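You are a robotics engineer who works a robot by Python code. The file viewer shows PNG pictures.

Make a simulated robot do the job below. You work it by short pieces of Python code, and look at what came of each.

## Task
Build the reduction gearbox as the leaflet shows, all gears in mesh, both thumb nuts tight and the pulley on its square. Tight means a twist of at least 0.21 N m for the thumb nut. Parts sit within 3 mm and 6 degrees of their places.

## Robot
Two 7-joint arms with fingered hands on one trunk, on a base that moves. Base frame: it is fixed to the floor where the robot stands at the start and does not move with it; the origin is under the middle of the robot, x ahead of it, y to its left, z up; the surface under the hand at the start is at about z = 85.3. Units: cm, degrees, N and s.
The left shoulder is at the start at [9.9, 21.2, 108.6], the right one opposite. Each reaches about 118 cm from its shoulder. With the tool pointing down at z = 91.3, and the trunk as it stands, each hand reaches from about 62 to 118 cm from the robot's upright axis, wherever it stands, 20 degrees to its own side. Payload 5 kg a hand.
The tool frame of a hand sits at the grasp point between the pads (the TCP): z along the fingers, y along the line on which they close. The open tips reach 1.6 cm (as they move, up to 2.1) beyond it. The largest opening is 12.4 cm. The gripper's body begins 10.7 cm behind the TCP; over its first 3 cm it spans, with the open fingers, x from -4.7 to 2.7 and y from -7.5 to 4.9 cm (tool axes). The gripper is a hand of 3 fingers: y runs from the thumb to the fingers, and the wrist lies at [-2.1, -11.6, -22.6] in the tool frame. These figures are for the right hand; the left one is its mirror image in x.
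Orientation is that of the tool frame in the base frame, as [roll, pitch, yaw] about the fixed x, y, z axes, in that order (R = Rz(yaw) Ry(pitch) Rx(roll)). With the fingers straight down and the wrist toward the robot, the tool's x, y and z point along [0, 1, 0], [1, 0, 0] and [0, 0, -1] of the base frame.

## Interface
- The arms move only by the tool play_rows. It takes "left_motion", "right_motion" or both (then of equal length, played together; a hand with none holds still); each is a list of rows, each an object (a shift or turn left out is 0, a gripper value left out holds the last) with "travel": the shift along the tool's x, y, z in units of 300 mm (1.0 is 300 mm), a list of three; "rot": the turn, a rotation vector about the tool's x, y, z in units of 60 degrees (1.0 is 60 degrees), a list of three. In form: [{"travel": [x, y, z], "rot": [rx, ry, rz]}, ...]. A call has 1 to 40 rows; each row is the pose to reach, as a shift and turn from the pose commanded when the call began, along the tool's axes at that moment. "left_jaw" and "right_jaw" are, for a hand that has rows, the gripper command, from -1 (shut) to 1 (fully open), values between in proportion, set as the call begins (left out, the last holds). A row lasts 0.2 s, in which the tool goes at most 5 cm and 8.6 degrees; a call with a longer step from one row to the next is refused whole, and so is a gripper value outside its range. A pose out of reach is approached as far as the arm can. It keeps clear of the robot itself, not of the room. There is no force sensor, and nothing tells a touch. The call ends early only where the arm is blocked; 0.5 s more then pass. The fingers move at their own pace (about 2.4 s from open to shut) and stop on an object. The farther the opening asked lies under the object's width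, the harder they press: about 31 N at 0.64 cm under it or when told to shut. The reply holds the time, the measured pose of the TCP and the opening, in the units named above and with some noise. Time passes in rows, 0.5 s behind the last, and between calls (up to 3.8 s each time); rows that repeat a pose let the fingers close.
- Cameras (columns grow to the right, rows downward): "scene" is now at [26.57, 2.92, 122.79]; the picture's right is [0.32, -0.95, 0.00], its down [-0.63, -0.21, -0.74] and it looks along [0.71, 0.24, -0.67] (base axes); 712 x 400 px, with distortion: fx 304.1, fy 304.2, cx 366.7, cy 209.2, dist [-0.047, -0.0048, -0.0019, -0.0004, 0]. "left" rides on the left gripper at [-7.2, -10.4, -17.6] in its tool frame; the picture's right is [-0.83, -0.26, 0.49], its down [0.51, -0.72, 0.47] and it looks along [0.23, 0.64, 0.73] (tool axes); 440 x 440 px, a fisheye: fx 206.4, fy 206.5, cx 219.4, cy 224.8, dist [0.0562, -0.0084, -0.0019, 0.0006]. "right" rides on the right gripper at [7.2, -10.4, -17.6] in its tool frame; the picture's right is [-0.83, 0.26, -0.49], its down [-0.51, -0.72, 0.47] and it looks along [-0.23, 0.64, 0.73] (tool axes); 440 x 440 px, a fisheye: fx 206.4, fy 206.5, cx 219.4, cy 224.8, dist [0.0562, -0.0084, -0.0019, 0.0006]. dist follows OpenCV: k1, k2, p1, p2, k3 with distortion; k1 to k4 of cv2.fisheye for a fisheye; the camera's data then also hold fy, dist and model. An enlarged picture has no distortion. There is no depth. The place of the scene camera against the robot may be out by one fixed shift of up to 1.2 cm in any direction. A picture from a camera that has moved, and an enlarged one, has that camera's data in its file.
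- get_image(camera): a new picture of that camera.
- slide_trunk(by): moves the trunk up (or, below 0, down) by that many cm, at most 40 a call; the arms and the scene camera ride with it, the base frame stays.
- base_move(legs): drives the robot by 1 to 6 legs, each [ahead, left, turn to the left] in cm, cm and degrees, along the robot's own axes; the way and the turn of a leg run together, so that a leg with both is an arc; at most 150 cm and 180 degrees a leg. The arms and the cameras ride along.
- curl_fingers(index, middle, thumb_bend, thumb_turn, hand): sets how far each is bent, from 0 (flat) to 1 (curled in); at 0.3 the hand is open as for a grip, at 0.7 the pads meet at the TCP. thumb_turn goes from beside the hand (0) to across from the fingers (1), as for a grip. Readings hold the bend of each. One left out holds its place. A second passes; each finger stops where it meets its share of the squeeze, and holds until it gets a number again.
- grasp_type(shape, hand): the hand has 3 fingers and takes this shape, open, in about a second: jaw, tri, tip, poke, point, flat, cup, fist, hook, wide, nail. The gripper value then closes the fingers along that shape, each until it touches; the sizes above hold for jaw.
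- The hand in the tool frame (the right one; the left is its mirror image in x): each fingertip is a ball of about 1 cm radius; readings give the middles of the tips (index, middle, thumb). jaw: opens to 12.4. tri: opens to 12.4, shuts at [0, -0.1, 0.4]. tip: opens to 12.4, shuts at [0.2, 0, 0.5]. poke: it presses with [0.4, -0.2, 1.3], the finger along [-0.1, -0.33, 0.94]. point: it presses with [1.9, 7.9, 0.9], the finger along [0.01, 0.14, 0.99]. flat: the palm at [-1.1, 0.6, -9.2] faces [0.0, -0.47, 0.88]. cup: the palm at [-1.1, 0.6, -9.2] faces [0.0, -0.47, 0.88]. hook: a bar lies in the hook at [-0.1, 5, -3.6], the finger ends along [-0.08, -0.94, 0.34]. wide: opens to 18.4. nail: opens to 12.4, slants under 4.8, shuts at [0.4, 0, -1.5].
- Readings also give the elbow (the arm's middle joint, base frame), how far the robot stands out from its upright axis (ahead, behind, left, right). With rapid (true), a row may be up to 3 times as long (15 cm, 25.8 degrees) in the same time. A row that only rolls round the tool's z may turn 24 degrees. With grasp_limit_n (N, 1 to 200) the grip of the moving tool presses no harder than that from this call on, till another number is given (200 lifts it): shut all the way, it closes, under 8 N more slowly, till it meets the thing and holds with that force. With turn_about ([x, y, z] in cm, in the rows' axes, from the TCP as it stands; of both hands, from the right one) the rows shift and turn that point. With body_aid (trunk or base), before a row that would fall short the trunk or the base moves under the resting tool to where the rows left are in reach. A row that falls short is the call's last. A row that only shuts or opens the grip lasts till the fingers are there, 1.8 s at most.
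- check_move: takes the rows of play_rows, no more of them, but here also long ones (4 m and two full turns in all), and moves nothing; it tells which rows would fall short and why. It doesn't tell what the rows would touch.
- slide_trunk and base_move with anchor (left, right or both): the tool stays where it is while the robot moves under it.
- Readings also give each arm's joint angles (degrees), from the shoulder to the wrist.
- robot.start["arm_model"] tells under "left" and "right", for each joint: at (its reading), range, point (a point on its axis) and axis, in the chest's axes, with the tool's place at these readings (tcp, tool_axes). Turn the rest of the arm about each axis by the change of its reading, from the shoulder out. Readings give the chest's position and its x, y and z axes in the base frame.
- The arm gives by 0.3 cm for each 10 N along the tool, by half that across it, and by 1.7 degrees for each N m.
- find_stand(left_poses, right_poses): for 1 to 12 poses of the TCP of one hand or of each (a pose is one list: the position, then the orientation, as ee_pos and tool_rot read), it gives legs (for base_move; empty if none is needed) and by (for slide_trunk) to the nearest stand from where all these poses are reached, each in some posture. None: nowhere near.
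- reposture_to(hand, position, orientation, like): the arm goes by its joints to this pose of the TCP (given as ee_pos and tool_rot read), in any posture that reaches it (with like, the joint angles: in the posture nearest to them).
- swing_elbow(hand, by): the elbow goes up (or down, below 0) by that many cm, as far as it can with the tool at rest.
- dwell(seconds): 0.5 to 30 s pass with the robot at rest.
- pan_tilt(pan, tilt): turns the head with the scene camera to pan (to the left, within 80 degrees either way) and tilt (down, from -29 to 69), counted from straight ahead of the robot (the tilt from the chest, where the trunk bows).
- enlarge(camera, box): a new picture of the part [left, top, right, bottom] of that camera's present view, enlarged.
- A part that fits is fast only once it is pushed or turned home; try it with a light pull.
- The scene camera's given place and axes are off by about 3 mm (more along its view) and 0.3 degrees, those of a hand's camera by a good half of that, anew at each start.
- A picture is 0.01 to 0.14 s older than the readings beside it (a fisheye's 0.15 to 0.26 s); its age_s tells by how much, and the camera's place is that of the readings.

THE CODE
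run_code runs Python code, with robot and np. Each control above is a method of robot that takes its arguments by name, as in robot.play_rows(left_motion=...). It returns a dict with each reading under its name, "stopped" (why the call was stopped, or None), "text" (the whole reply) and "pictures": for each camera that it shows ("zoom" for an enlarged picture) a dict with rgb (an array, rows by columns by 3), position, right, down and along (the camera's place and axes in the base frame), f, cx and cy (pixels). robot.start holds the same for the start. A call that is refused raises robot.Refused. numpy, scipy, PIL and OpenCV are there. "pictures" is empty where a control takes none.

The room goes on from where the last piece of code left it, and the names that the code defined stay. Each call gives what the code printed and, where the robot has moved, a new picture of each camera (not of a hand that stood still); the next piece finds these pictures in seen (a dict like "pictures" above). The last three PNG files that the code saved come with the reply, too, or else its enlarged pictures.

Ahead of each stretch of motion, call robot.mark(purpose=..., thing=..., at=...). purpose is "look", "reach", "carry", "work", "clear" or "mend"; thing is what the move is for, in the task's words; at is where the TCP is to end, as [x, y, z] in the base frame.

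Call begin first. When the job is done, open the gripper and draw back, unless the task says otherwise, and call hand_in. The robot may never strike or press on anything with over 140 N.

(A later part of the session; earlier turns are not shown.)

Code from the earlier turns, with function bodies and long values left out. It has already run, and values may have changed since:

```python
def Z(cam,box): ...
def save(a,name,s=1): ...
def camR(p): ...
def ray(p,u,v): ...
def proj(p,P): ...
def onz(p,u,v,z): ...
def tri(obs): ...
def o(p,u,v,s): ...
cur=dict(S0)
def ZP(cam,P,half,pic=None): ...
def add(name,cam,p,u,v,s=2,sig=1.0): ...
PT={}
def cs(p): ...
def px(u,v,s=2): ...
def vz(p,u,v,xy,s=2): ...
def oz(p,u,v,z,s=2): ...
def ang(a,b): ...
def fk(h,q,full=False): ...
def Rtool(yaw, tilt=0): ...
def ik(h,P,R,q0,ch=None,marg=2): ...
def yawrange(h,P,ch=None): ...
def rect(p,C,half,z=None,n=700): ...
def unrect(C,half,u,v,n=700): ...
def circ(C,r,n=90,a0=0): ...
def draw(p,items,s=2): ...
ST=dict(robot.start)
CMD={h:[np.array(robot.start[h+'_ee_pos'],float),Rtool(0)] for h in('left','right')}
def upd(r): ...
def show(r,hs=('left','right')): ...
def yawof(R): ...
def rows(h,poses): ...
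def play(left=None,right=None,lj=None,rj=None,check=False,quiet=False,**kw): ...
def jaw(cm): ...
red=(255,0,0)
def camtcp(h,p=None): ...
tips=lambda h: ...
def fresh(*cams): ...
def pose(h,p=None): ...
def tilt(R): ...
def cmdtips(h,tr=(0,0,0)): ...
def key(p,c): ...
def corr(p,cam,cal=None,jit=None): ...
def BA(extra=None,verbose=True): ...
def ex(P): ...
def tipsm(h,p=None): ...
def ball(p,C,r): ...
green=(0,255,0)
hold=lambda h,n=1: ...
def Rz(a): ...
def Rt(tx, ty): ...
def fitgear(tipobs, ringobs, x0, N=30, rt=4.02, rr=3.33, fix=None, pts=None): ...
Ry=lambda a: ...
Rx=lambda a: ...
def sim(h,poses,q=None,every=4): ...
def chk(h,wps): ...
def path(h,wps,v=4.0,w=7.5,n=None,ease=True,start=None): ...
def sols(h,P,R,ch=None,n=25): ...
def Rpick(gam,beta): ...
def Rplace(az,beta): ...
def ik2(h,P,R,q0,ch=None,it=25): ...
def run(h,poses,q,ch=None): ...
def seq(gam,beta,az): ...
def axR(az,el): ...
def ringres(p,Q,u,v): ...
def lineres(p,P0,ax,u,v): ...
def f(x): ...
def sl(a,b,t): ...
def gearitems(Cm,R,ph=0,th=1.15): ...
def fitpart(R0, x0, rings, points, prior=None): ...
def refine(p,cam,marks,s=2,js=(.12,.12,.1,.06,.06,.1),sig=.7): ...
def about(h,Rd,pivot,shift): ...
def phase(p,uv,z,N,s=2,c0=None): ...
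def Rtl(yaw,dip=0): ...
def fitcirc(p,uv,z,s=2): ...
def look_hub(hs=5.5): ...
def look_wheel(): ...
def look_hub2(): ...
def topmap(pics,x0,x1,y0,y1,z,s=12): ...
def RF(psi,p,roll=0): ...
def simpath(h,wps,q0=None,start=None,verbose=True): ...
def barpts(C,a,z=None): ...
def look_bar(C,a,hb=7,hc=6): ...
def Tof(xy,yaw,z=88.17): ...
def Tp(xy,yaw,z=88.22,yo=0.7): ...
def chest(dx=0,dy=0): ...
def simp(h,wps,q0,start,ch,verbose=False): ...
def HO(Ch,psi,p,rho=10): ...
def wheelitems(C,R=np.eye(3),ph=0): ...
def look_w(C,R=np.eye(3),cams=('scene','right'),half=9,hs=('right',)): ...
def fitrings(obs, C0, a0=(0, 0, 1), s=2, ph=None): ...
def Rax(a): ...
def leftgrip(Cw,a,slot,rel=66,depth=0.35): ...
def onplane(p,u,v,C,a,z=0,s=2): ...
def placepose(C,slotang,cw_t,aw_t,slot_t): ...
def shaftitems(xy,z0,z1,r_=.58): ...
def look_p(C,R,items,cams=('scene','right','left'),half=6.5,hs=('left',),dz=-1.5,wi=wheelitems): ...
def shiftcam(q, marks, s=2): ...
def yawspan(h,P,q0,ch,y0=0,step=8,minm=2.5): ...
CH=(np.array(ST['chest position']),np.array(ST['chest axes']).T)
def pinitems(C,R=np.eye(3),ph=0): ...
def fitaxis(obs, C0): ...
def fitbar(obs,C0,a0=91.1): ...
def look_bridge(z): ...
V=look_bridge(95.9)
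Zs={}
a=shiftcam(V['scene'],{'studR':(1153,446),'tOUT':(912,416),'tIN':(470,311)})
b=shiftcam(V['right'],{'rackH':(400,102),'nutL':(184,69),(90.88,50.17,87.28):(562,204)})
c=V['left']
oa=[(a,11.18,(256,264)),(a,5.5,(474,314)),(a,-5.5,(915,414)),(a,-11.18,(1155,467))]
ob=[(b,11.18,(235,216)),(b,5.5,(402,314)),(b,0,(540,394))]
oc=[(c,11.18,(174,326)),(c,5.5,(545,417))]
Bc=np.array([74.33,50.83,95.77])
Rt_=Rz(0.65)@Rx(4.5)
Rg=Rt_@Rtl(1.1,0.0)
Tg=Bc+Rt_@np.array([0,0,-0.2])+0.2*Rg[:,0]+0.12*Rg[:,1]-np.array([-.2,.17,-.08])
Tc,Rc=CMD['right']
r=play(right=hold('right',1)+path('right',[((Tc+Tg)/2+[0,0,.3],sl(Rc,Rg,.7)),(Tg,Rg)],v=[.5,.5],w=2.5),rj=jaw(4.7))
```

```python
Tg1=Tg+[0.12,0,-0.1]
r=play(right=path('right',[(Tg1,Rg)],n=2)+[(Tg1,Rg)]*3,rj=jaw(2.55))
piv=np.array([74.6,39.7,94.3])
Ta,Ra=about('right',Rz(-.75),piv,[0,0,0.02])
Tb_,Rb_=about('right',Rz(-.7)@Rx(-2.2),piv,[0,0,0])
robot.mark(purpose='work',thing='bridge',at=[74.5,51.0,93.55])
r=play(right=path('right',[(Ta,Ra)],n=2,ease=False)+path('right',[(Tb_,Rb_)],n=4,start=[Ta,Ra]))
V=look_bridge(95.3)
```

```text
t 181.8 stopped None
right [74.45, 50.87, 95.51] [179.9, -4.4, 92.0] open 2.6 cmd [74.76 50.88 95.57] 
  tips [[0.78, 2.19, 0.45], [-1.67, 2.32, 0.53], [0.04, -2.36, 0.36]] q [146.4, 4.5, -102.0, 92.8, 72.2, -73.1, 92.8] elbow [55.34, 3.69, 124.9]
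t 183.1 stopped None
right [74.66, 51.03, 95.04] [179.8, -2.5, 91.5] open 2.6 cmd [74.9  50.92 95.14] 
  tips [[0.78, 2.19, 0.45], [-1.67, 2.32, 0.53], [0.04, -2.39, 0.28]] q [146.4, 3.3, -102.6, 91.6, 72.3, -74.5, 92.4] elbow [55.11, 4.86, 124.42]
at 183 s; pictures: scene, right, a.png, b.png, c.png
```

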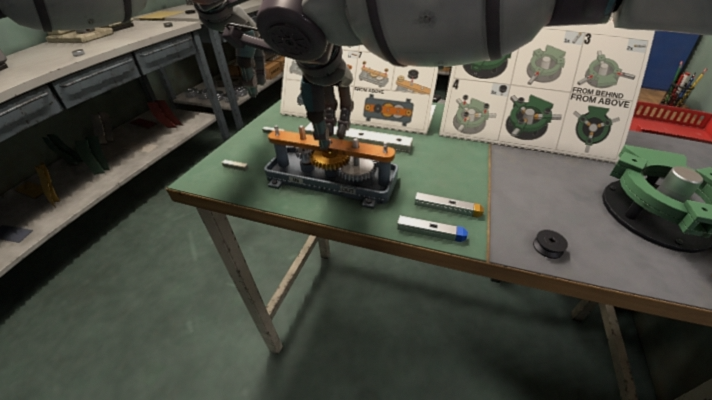

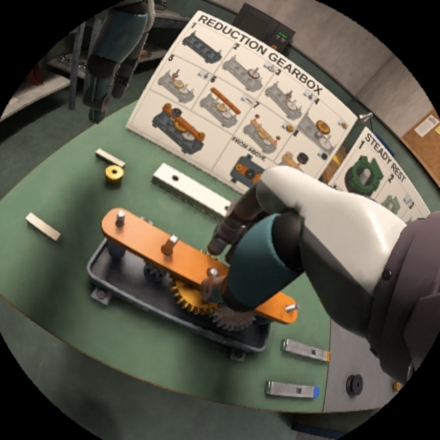

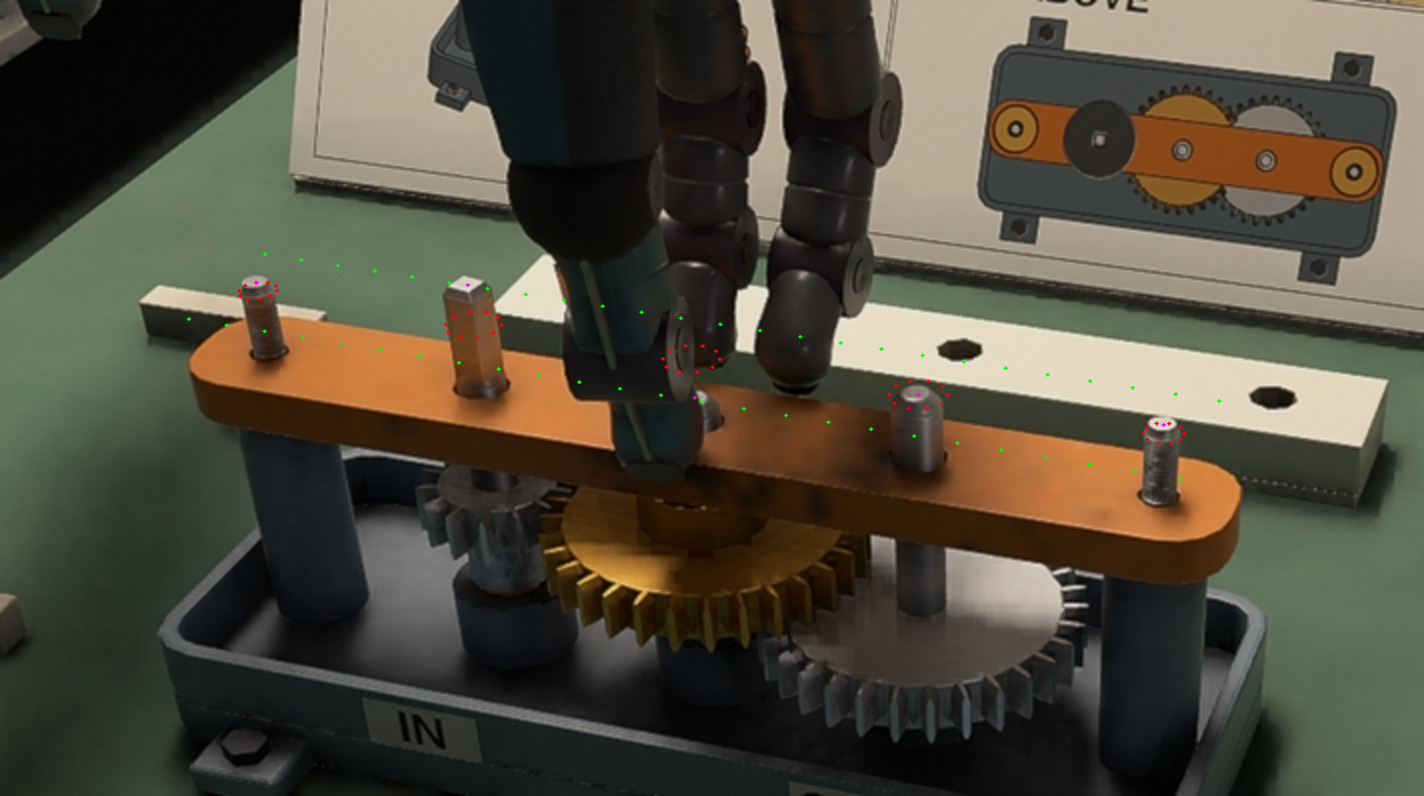

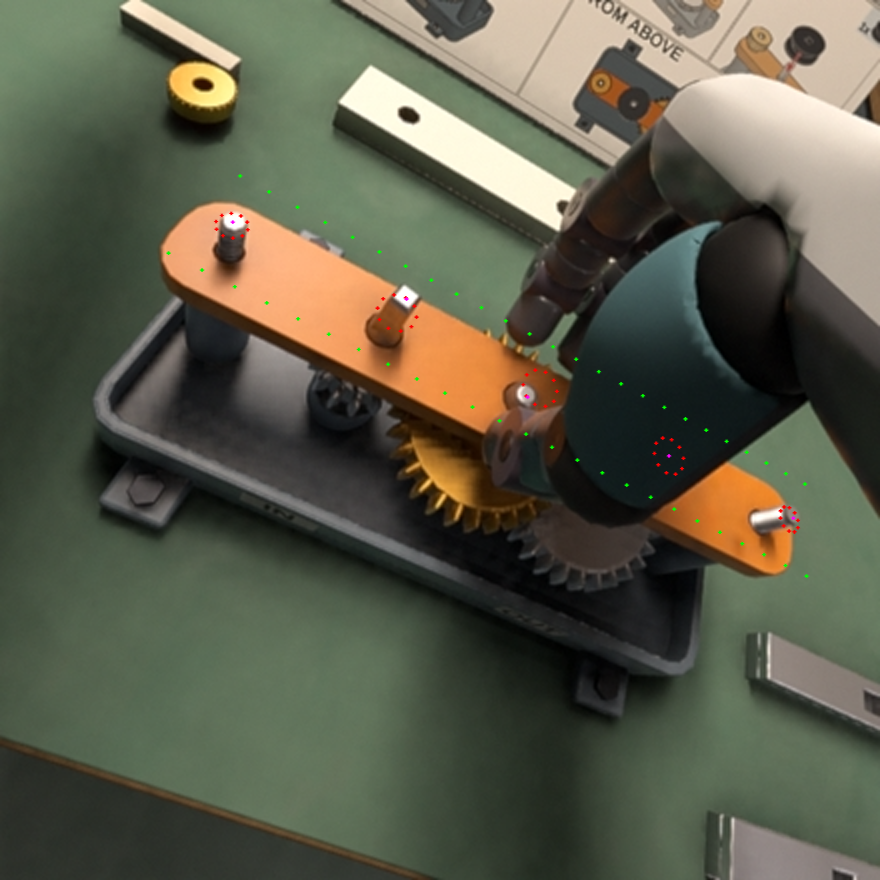

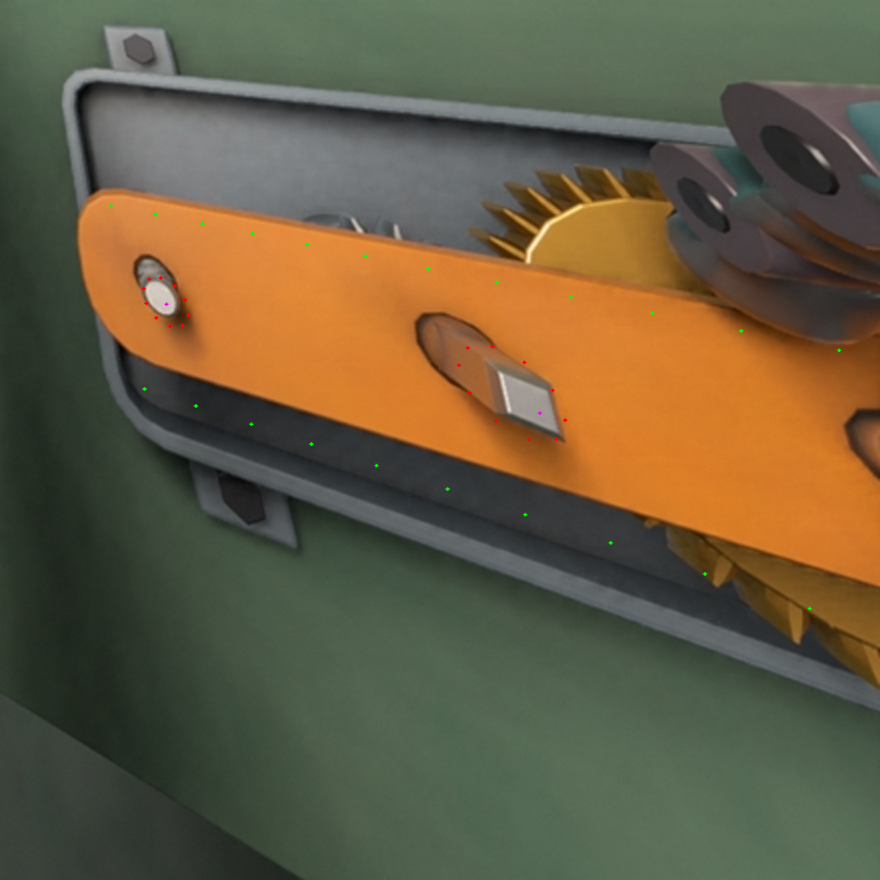

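```python
A=corr(ZP('scene',[74.3,50.9,93.3],15),'scene'); save(draw(A,barpts([74.325,50.875,93.7],91.1)+[(np.array([PT[k] for k in('studL','tIN','tMID','tOUT','studR')]),(255,0,255))]),'a.png')
def nutitems(C,R=np.eye(3)):  # C: centre of the top face
    C=np.array(C,float); f=lambda z,r_,n: C+circ([0,0,z],r_,n,0)@R.T
    return [(f(0,1.5,24),red),(f(0,.4,10),red),(f(-1.1,1.5,24),green),(f(-1.88,.9,14),(255,255,0))]
NL=np.array([84.87,70.05,87.15])
A2=corr(ZP('left',NL,6),'left'); save(draw(A2,nutitems(NL)),'b.png')
A3=corr(ZP('right',NL,5),'right'); save(draw(A3,nutitems(NL)),'c.png')
```

```text
at 183 s; pictures: a.png, b.png, c.png
```

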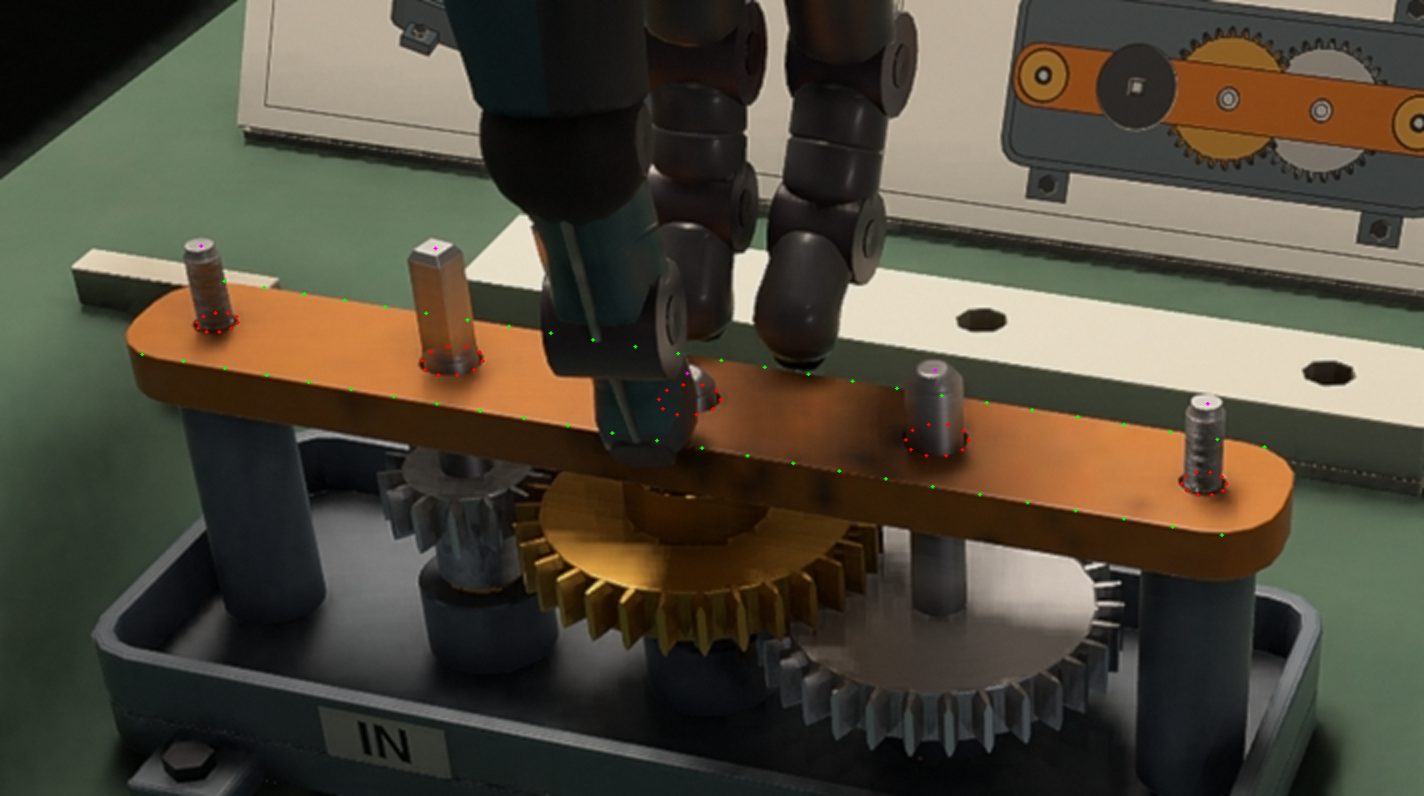

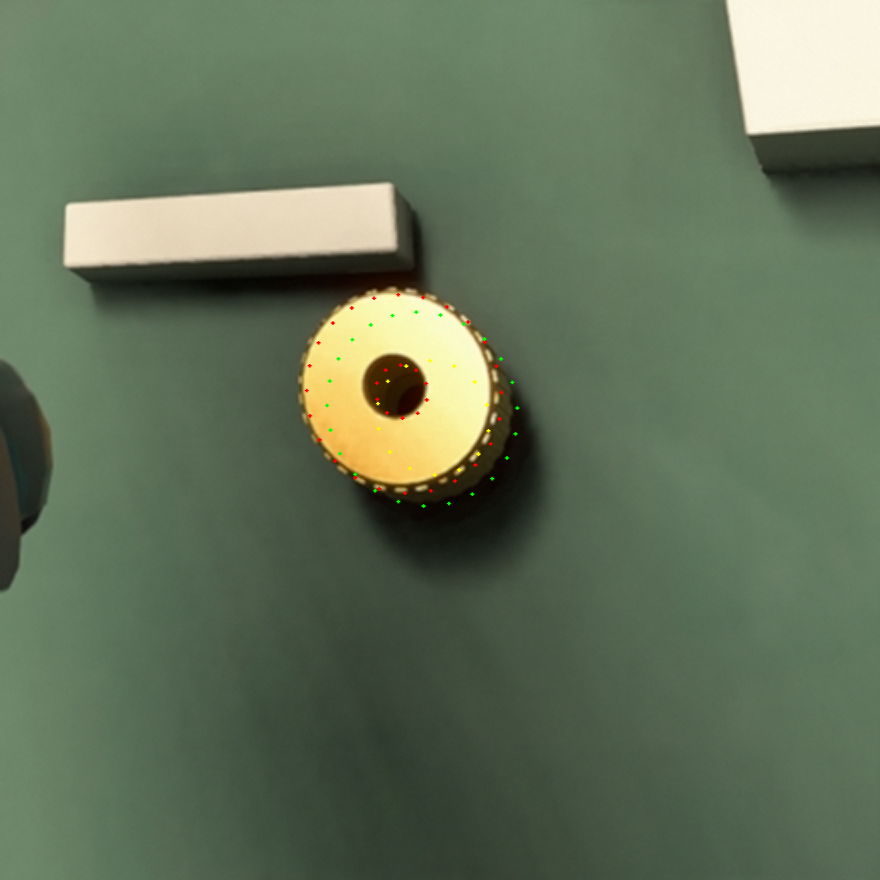

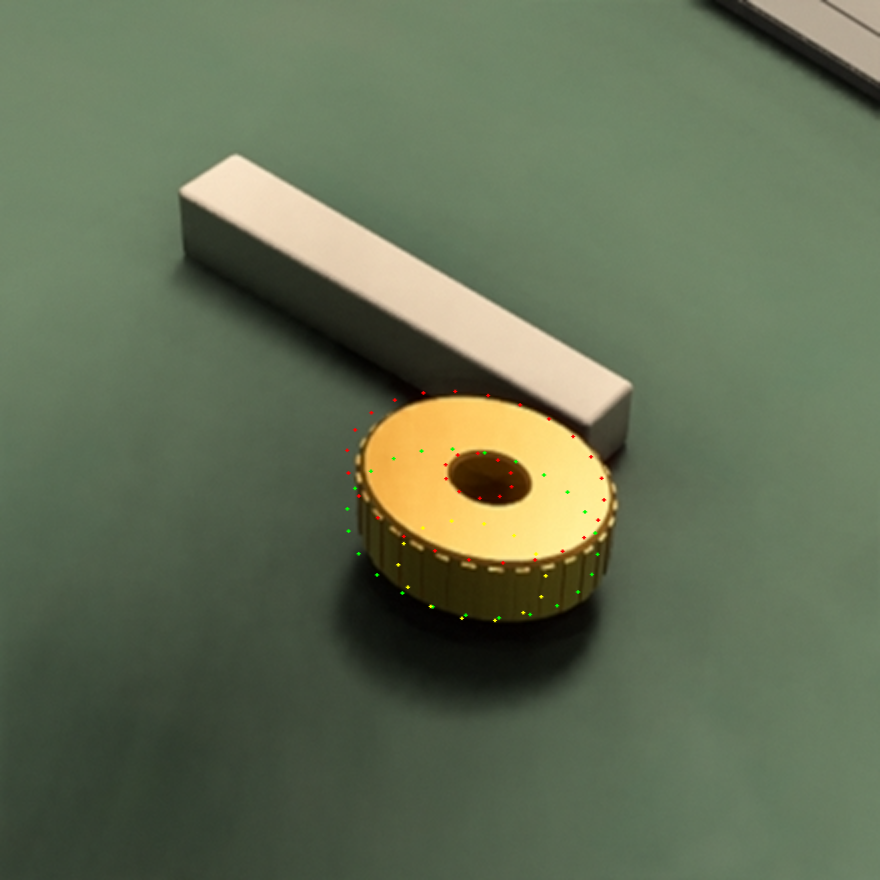

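```python
NL=np.array([84.9,70.05,87.15]); NR=np.array([68.3,-17.58,87.15])
def Tnut(h,C,yaw,depth=0.1):  # TCP for a nut whose top centre is C
    R=Rtool(yaw); sx=.3 if h=='left' else -.3
    return np.array(C)-R@np.array([sx,0.03,0])+[0,0,-depth],R
SL=np.array([74.11,62.05,95.5]); SR=np.array([74.54,39.7,95.5])
wl=[Tnut('left',NL+[0,0,7],90),Tnut('left',NL+[0,0,3],115),Tnut('left',NL,115),Tnut('left',NL+[0,0,6],115),Tnut('left',SL+[0,0,3.5],120)]+[Tnut('left',SL+[0,0,1.5],y) for y in range(120,-211,-30)]
chk('left',wl)
simp('left',wl,ST['left_joint angles'],CMD['left'],CH,True)
wr=[([74.5,49,100],Rtool(0)),([70,15,100],Rtool(5)),Tnut('right',NR+[0,0,6],10),Tnut('right',NR,10),Tnut('right',NR+[0,0,9],20),([68,15,100],Rtool(60)),Tnut('right',SR+[0,0,4],140),Tnut('right',SR+[0,0,4],200)]+[Tnut('right',SR+[0,0,1.5],y) for y in range(200,-131,-30)]
chk('right',wr)
simp('right',wr,ST['right_joint angles'],CMD['right'],CH,True)
```

```text
left hand would fall short: row 8, 9, 10, 11, 12, 13, 14, 15, 16, 17 (row 8: the arm would meet the other arm; short by 0.2 cm and 28.0 degrees; another posture of the arm reaches the last pose; with body_aid the robot looks for a place from which the rows are in reach)
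left fingertips at the last pose, as now bent (base frame): [[71.7, 64.9, 96.3], [70.5, 62.8, 96.4], [77.1, 60.8, 96.6]]
   [85.2 70.  94.1] err 0.0 marg 9.7 q [-25. 137.  52.  81.  82. -96. 121.] elbow [ 44.  77. 125.] wrist [ 83.  58. 117.]
   [85.2 70.1 90.1] err 0.0 marg 4.5 q [ -31.  143.   52.   70.   91. -104.  139.] elbow [ 47.  73. 122.] wrist [ 88.  59. 113.]
   [85.2 70.1 87.1] err 0.0 marg 4.6 q [ -33.  142.   52.   71.   91. -102.  140.] elbow [ 48.  73. 121.] wrist [ 88.  59. 110.]
   [85.2 70.1 93.1] err 0.0 marg 4.1 q [ -29.  143.   52.   70.   92. -105.  138.] elbow [ 47.  73. 124.] wrist [ 88.  59. 116.]
   [74.4 62.2 98.9] err 0.02 marg 4.9 q [ -14.  142.   44.   91.  107. -107.  156.] elbow [ 42.  74. 132.] wrist [ 78.  51. 121.]
   [74.4 62.2 96.9] err 0.0 marg 4.8 q [ -15.  142.   43.   91.  106. -106.  156.] elbow [ 42.  74. 132.] wrist [ 78.  51. 119.]
   [74.4 62.  96.9] err 0.0 marg 5.6 q [-12. 137.  45. 102.  90. -99. 135.] elbow [ 39.  77. 131.] wrist [ 72.  50. 119.]
   [74.4 61.9 96.9] err 0.0 marg 12.0 q [-10. 129.  46. 111.  77. -88. 112.] elbow [ 35.  82. 129.] wrist [ 67.  53. 119.]
   [74.2 61.8 96.9] err 0.0 marg 19.9 q [ -8. 120.  47. 115.  71. -73.  84.] elbow [ 30.  86. 126.] wrist [ 63.  58. 119.]
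   [74.1 61.8 96.9] err 0.0 marg 28.7 q [ -8. 113.  48. 114.  78. -58.  49.] elbow [ 26.  89. 122.] wrist [ 63.  64. 119.]
   [73.9 61.8 96.9] err 0.0 marg 31.4 q [-12. 110.  52. 107. 102. -51.   3.] elbow [ 26.  90. 120.] wrist [ 65.  69. 119.]
   [73.8 61.9 96.9] err 0.01 marg 34.5 q [-21. 112.  60.  97. 125. -60. -40.] elbow [ 29.  89. 119.] wrist [ 70.  73. 119.]
   [73.8 62.1 96.9] err 0.0 marg 27.9 q [-30. 118.  68.  86. 136. -78. -72.] elbow [ 34.  87. 118.] wrist [ 76.  74. 119.]
   [73.9 62.2 96.9] err 0.0 marg 19.1 q [-33. 125.  70.  77. 139. -96. -98.] elbow [ 39.  83. 119.] wrist [ 82.  71. 119.]
   [74.  62.3 96.9] err 0.01 marg 6.1 q [ -31.  133.   64.   72.  137. -109. -125.] elbow [ 43.  79. 121.] wrist [ 85.  66. 119.]
   [74.1 62.4 96.9] err 0.01 marg 1.0 q [ -25.  139.   53.   74.  131. -114. -154.] elbow [ 44.  75. 125.] wrist [ 86.  60. 119.]
   [74.3 62.3 96.9] err 2.85 marg 0.3 q [ -24.  138.   55.   86.  116. -114. -171.] elbow [ 44.  76. 126.] wrist [ 81.  54. 119.]
right hand would fall short: row 8, 9, 10 (row 8: joint 3, 7 at its end (1 is at the shoulder); short by 0.0 cm and 28.0 degrees; another posture of the arm reaches the last pose; with body_aid the robot looks for a place from which the rows are in reach)
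right fingertips at the last pose, as now bent (base frame): [[73.9, 37.4, 96.3], [72.0, 38.9, 96.3], [76.2, 41.5, 96.5]]
   [ 74.5  49.  100. ] err 0.02 marg 24.6 q [145.   5. -96.  91.  72. -83.  88.] elbow [ 55.   3. 124.] wrist [ 63.  47. 123.]
   [ 70  15 100] err 0.01 marg 22.5 q [137.  48. -85. 121.  69. -84.  69.] elbow [ 44. -29. 116.] wrist [ 59.  12. 123.]
   [ 68.2 -17.3  93.1] err 0.0 marg 20.2 q [121.  83. -76. 117.  78. -65.  27.] elbow [ 19. -43. 109.] wrist [ 57. -21. 116.]
   [ 68.2 -17.3  87.1] err 0.0 marg 26.2 q [116.  83. -78. 118.  73. -59.  29.] elbow [ 19. -43. 108.] wrist [ 57. -21. 110.]
   [ 68.2 -17.3  96.1] err 0.0 marg 27.2 q [120.  82. -72. 114.  87. -66.  13.] elbow [ 19. -43. 109.] wrist [ 58. -23. 119.]
   [ 68  15 100] err 0.0 marg 26.6 q [122.  52. -68. 114.  94. -72.   3.] elbow [ 42. -32. 108.] wrist [ 64.   4. 123.]
   [74.4 39.5 99.4] err 0.01 marg 16.6 q [127.   8. -74.  65. 122. -98. -77.] elbow [ 58.   0. 111.] wrist [ 85.  34. 122.]
   [74.7 39.4 99.4] err 0.02 marg 0.2 q [ 150.   -9. -123.   49.  150. -114. -150.] elbow [ 53.  15. 126.] wrist [ 85.  45. 122.]
   [74.7 39.4 96.9] err 0.0 marg 1.9 q [ 147.   -8. -119.   50.  146. -113. -148.] elbow [ 54.  14. 124.] wrist [ 85.  45. 119.]
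   [74.5 39.4 96.9] err 0.0 marg 2.6 q [ 138.    1.  -99.   55.  139. -106. -113.] elbow [ 57.   7. 119.] wrist [ 86.  40. 119.]
   [74.4 39.5 96.9] err 0.02 marg 11.5 q [132.  10. -86.  66. 130. -92. -81.] elbow [ 57.  -1. 114.] wrist [ 85.  34. 119.]
   [74.3 39.6 96.9] err 0.01 marg 27.6 q [129.  17. -82.  79. 119. -75. -50.] elbow [ 56.  -7. 112.] wrist [ 80.  29. 119.]
   [74.2 39.7 96.9] err 0.01 marg 40.2 q [130.  23. -83.  91. 101. -63. -13.] elbow [ 55. -11. 112.] wrist [ 74.  28. 119.]
   [74.3 39.9 96.9] err 0.0 marg 38.8 q [131.  24. -84. 100.  79. -64.  29.] elbow [ 55. -12. 113.] wrist [ 68.  30. 119.]
   [74.4 40.  96.9] err 0.0 marg 35.5 q [132.  20. -84. 103.  64. -80.  65.] elbow [ 56.  -9. 114.] wrist [ 64.  34. 119.]
   [74.6 40.  96.9] err 0.01 marg 21.0 q [137.  14. -90. 100.  64. -94.  94.] elbow [ 56.  -4. 118.] wrist [ 63.  40. 119.]
   [74.7 39.9 96.9] err 0.02 marg 13.8 q [ 146.    5. -101.   91.   79. -101.  121.] elbow [ 55.   3. 125.] wrist [ 64.  46. 119.]
   [74.8 39.8 96.9] err 0.02 marg 9.9 q [ 152.   -3. -111.   79.   99. -105.  143.] elbow [ 53.  10. 129.] wrist [ 69.  50. 119.]
   [74.8 39.7 96.9] err 0.01 marg 5.3 q [ 154.   -9. -119.   66.  119. -110.  161.] elbow [ 52.  15. 129.] wrist [ 75.  51. 119.]
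   [74.8 39.5 96.9] err 0.44 marg 0.5 q [ 160.  -20. -146.   54.  156. -107.  171.] elbow [ 48.  22. 131.] wrist [ 81.  50. 120.]
at 183 s; pictures: scene
```

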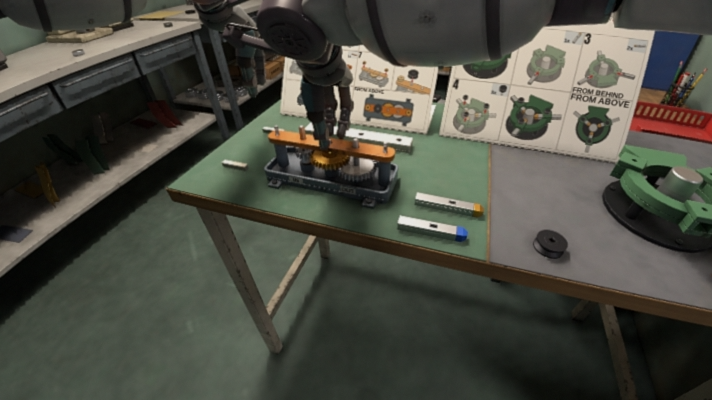

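```python
offL=np.array([-.12,.27,.03]); offR=np.array([-.08,.15,-.05])
TLn,RLn=Tnut('left',NL,112,0.12); TLn=TLn-offL
TRn,RRn=Tnut('right',NR,75,0.12); TRn=TRn-offR
Tc,Rc=CMD['right']
pr=path('right',[(Tc+[-.1,0,3.5],Rtool(1)),([73.5,42,100.5],Rtool(8)),([67.5,8,101],Rtool(45)),([67.5,-12,99.5],Rtool(70)),(TRn+[0,0,9],RRn)],v=[2,3.5,4.4,4.2,2.5])
pl=hold('left',4)+path('left',[(TLn+[0,.5,8],Rtool(85)),(TLn+[0,0,3.5],RLn),(TLn,RLn)],v=[3,2,1],w=7)
robot.mark(purpose='reach',thing='thumb nut',at=TLn.tolist())
r=play(left=pl,right=pr,check=True)
if 'every row' in r['text']:
    r=play(left=pl,right=pr,lj=jaw(4.3),rj=jaw(4.6))
    fresh('scene','right','left')
    A2=corr(ZP('left',NL,5),'left'); save(draw(A2,nutitems(NL)+[(ball(A2,t,rr),(0,200,255)) for t,rr in zip(tipsm('left'),(.9,.9,1.0))]),'a.png')
    A3=corr(ZP('right',NR,11),'right'); save(draw(A3,nutitems(NR)),'b.png')
    A1=corr(ZP('scene',NL,6),'scene'); save(draw(A1,nutitems(NL)+[(ball(A1,t,rr),(0,200,255)) for t,rr in zip(tipsm('left'),(.9,.9,1.0))]),'c.png')
    d=tipsm('left')-NL; print(d,np.hypot(d[:,0],d[:,1]))
```

```text
22 every row is in reach
left fingertips at the last pose, as now bent (base frame): [[84.7, 73.4, 86.4], [82.5, 72.5, 86.4], [86.5, 66.9, 86.6]]
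right fingertips at the last pose, as now bent (base frame): [[68.1, -15.3, 95.5], [70.5, -15.8, 95.5], [67.7, -20.0, 95.7]]
t 188.0 stopped None
left [85.39, 70.08, 86.94] [-179.7, 0.0, -157.8] open 4.07 cmd [85.31 69.86 87.  ] 
  tips [[-0.84, 3.14, 0.5], [1.58, 3.11, 0.42], [0.01, -3.24, 0.39]] q [-31.0, 143.1, 47.8, 72.1, 92.5, -98.4, 138.4] elbow [47.74, 72.56, 122.33]
right [68.54, -17.54, 95.97] [179.7, -0.1, 165.5] open 4.54 cmd [ 68.08 -17.68  96.08] 
  tips [[0.78, 3.29, 0.53], [-1.64, 3.34, 0.55], [0.01, -3.43, 0.31]] q [139.1, 75.0, -94.7, 95.4, 124.8, -76.1, -56.7] elbow [25.39, -41.38, 112.38]
[[-0.04  3.16 -0.8 ]
 [-2.27  2.22 -0.72]
 [ 1.58 -3.07 -0.66]] [3.16 3.17 3.46]
at 188 s; pictures: scene, right, left, a.png, b.png, c.png
```

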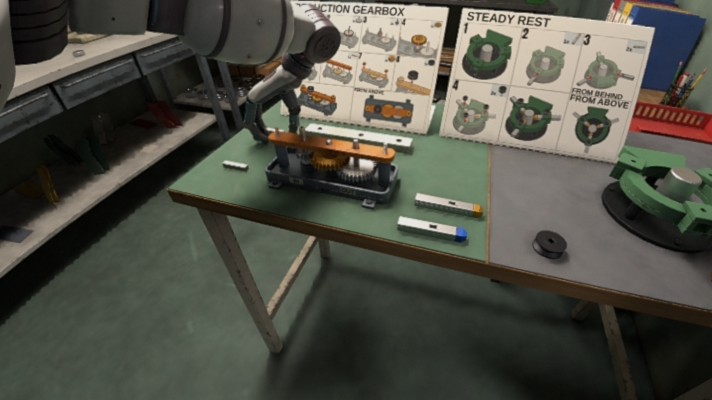

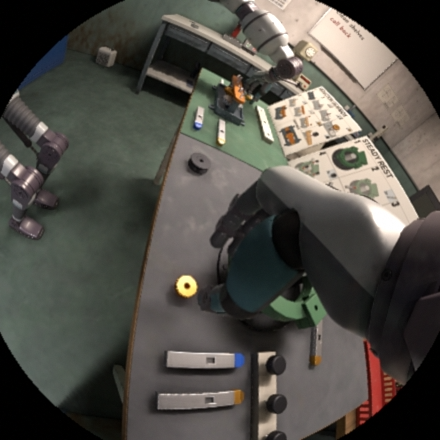

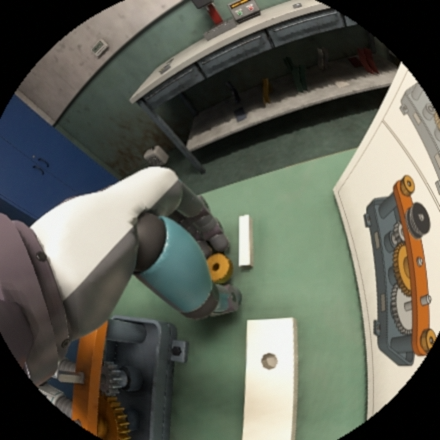

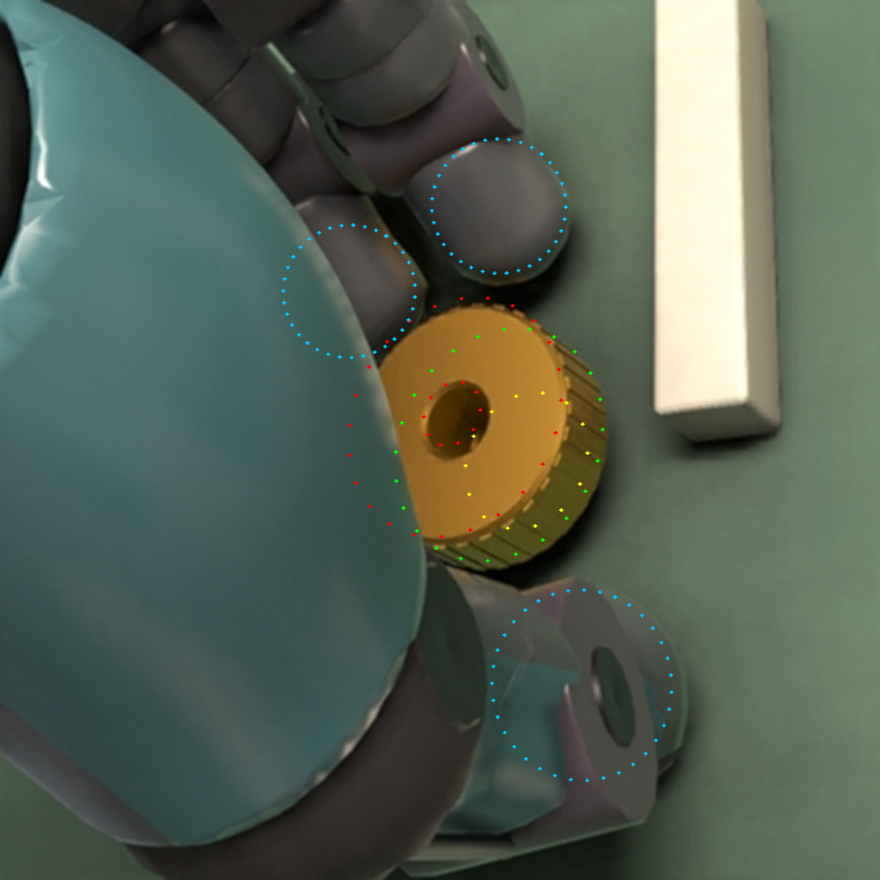

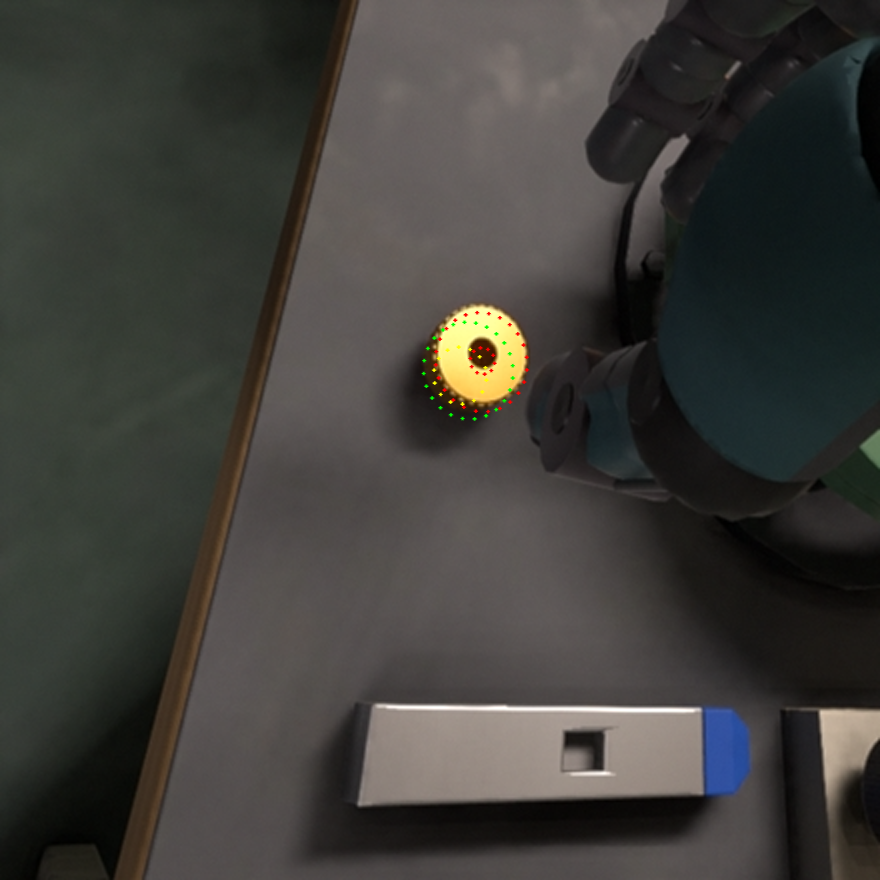

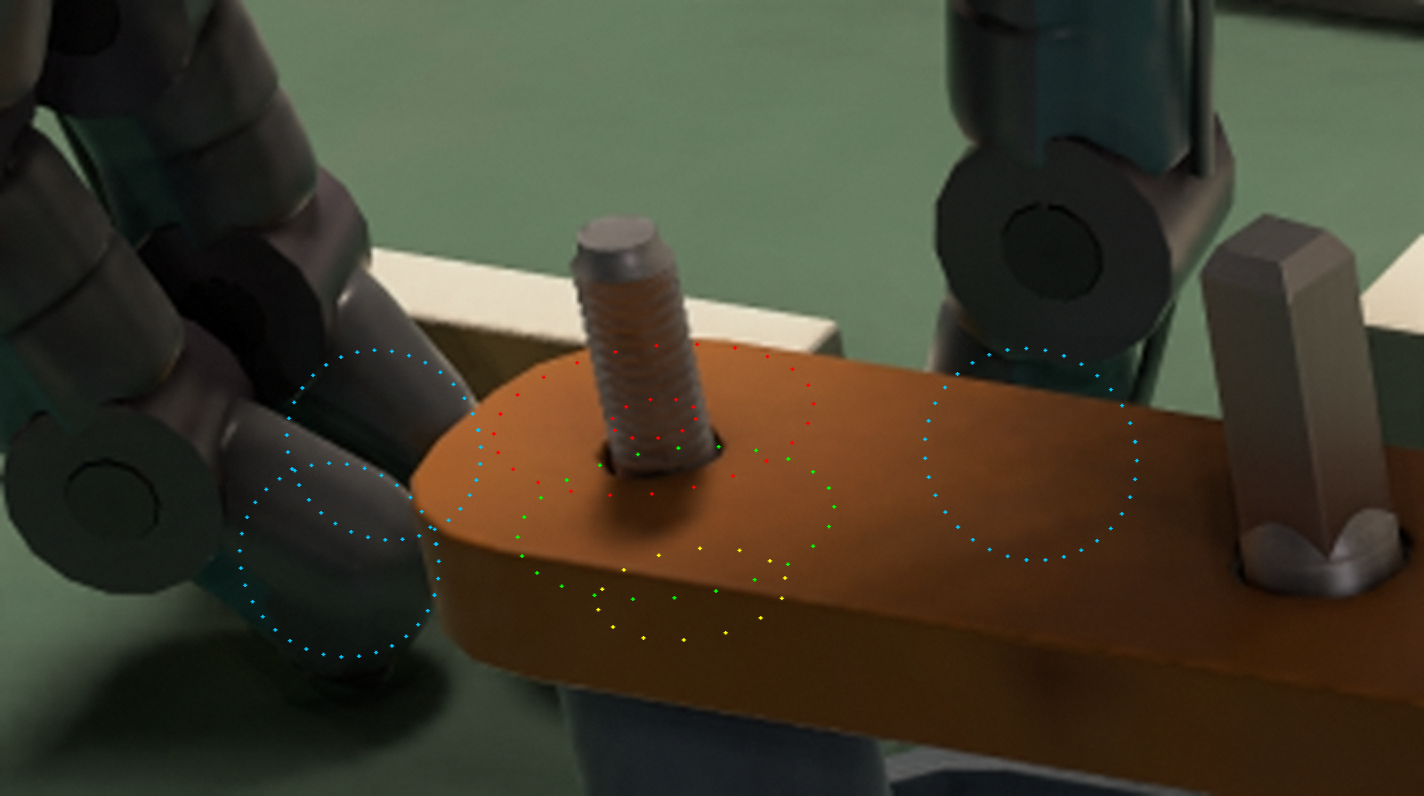

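```python
fresh('scene','left','right')
print(NL,TLn,SL,SR,NR)
o=look_p(NL,np.eye(3),[],cams=('scene','left'),half=4.5,hs=('left',),dz=0,wi=nutitems)
save(cur['scene']['rgb'],'c.png',2)
```

```text
[84.9  70.05 87.15] [85.31 69.86 87.  ] [74.11 62.05 95.5 ] [74.54 39.7  95.5 ] [ 68.3  -17.58  87.15]
at 188 s; pictures: a.png, b.png, c.png
```

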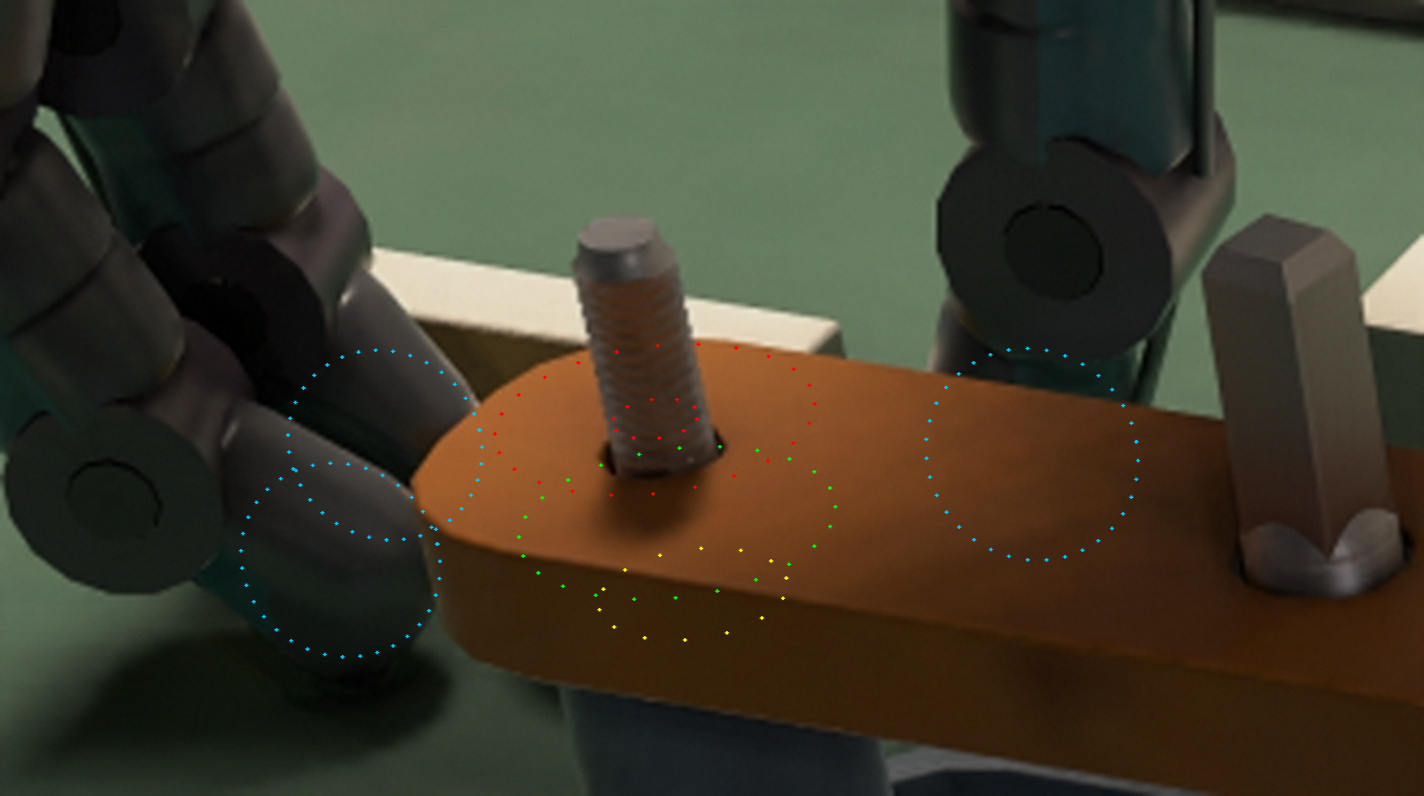

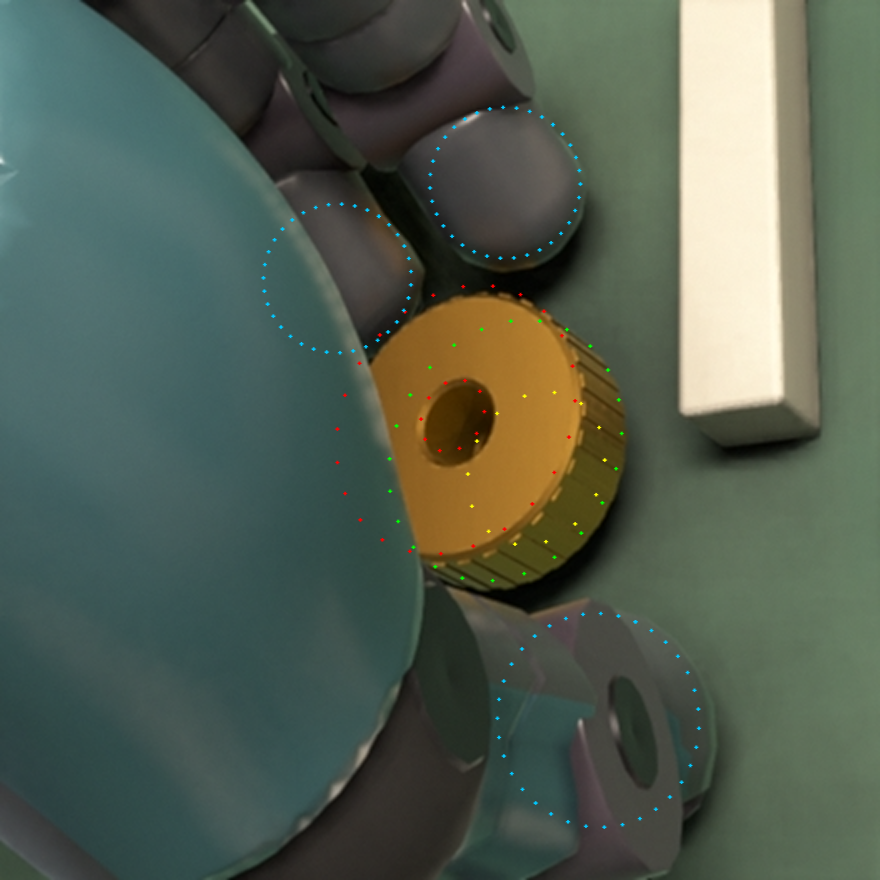

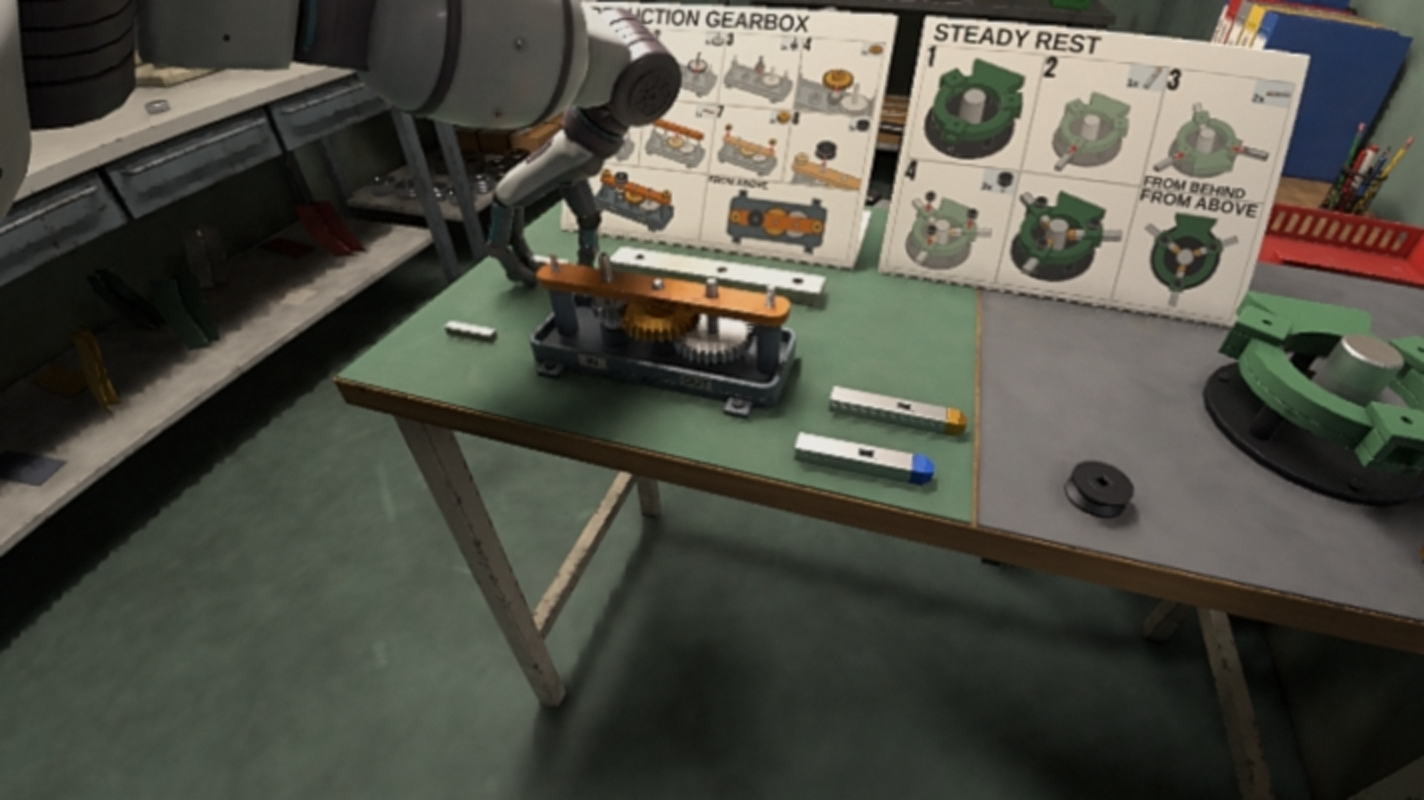

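```python
R=CMD['left'][1]
T=CMD['left'][0]+R@np.array([0,0.12,0])+[0,0,0.06]
robot.mark(purpose='reach',thing='left thumb nut',at=[float(x) for x in T])
r=play(left=[(T,R)]*5,lj=jaw(2.1),grasp_limit_n=17)
fresh('scene','left')
print(tipsm('left'))
o=look_p(NL,np.eye(3),[],cams=('left',),half=4.5,hs=('left',),dz=0,wi=nutitems)
```

```text
t 189.5 stopped None
left [85.19, 70.16, 86.95] [-179.6, 0.0, -157.7] open 2.29 cmd [85.26 69.98 87.06] 
  tips [[-0.88, 1.93, 0.43], [1.47, 1.99, 0.44], [0.06, -2.18, 0.36]] q [-30.9, 142.9, 47.8, 72.3, 92.5, -98.3, 138.4] elbow [47.61, 73.03, 122.21]
[[85.37 72.18 86.43]
 [83.17 71.35 86.43]
 [86.04 68.02 86.53]]
at 189 s; pictures: scene, left, a.png
```

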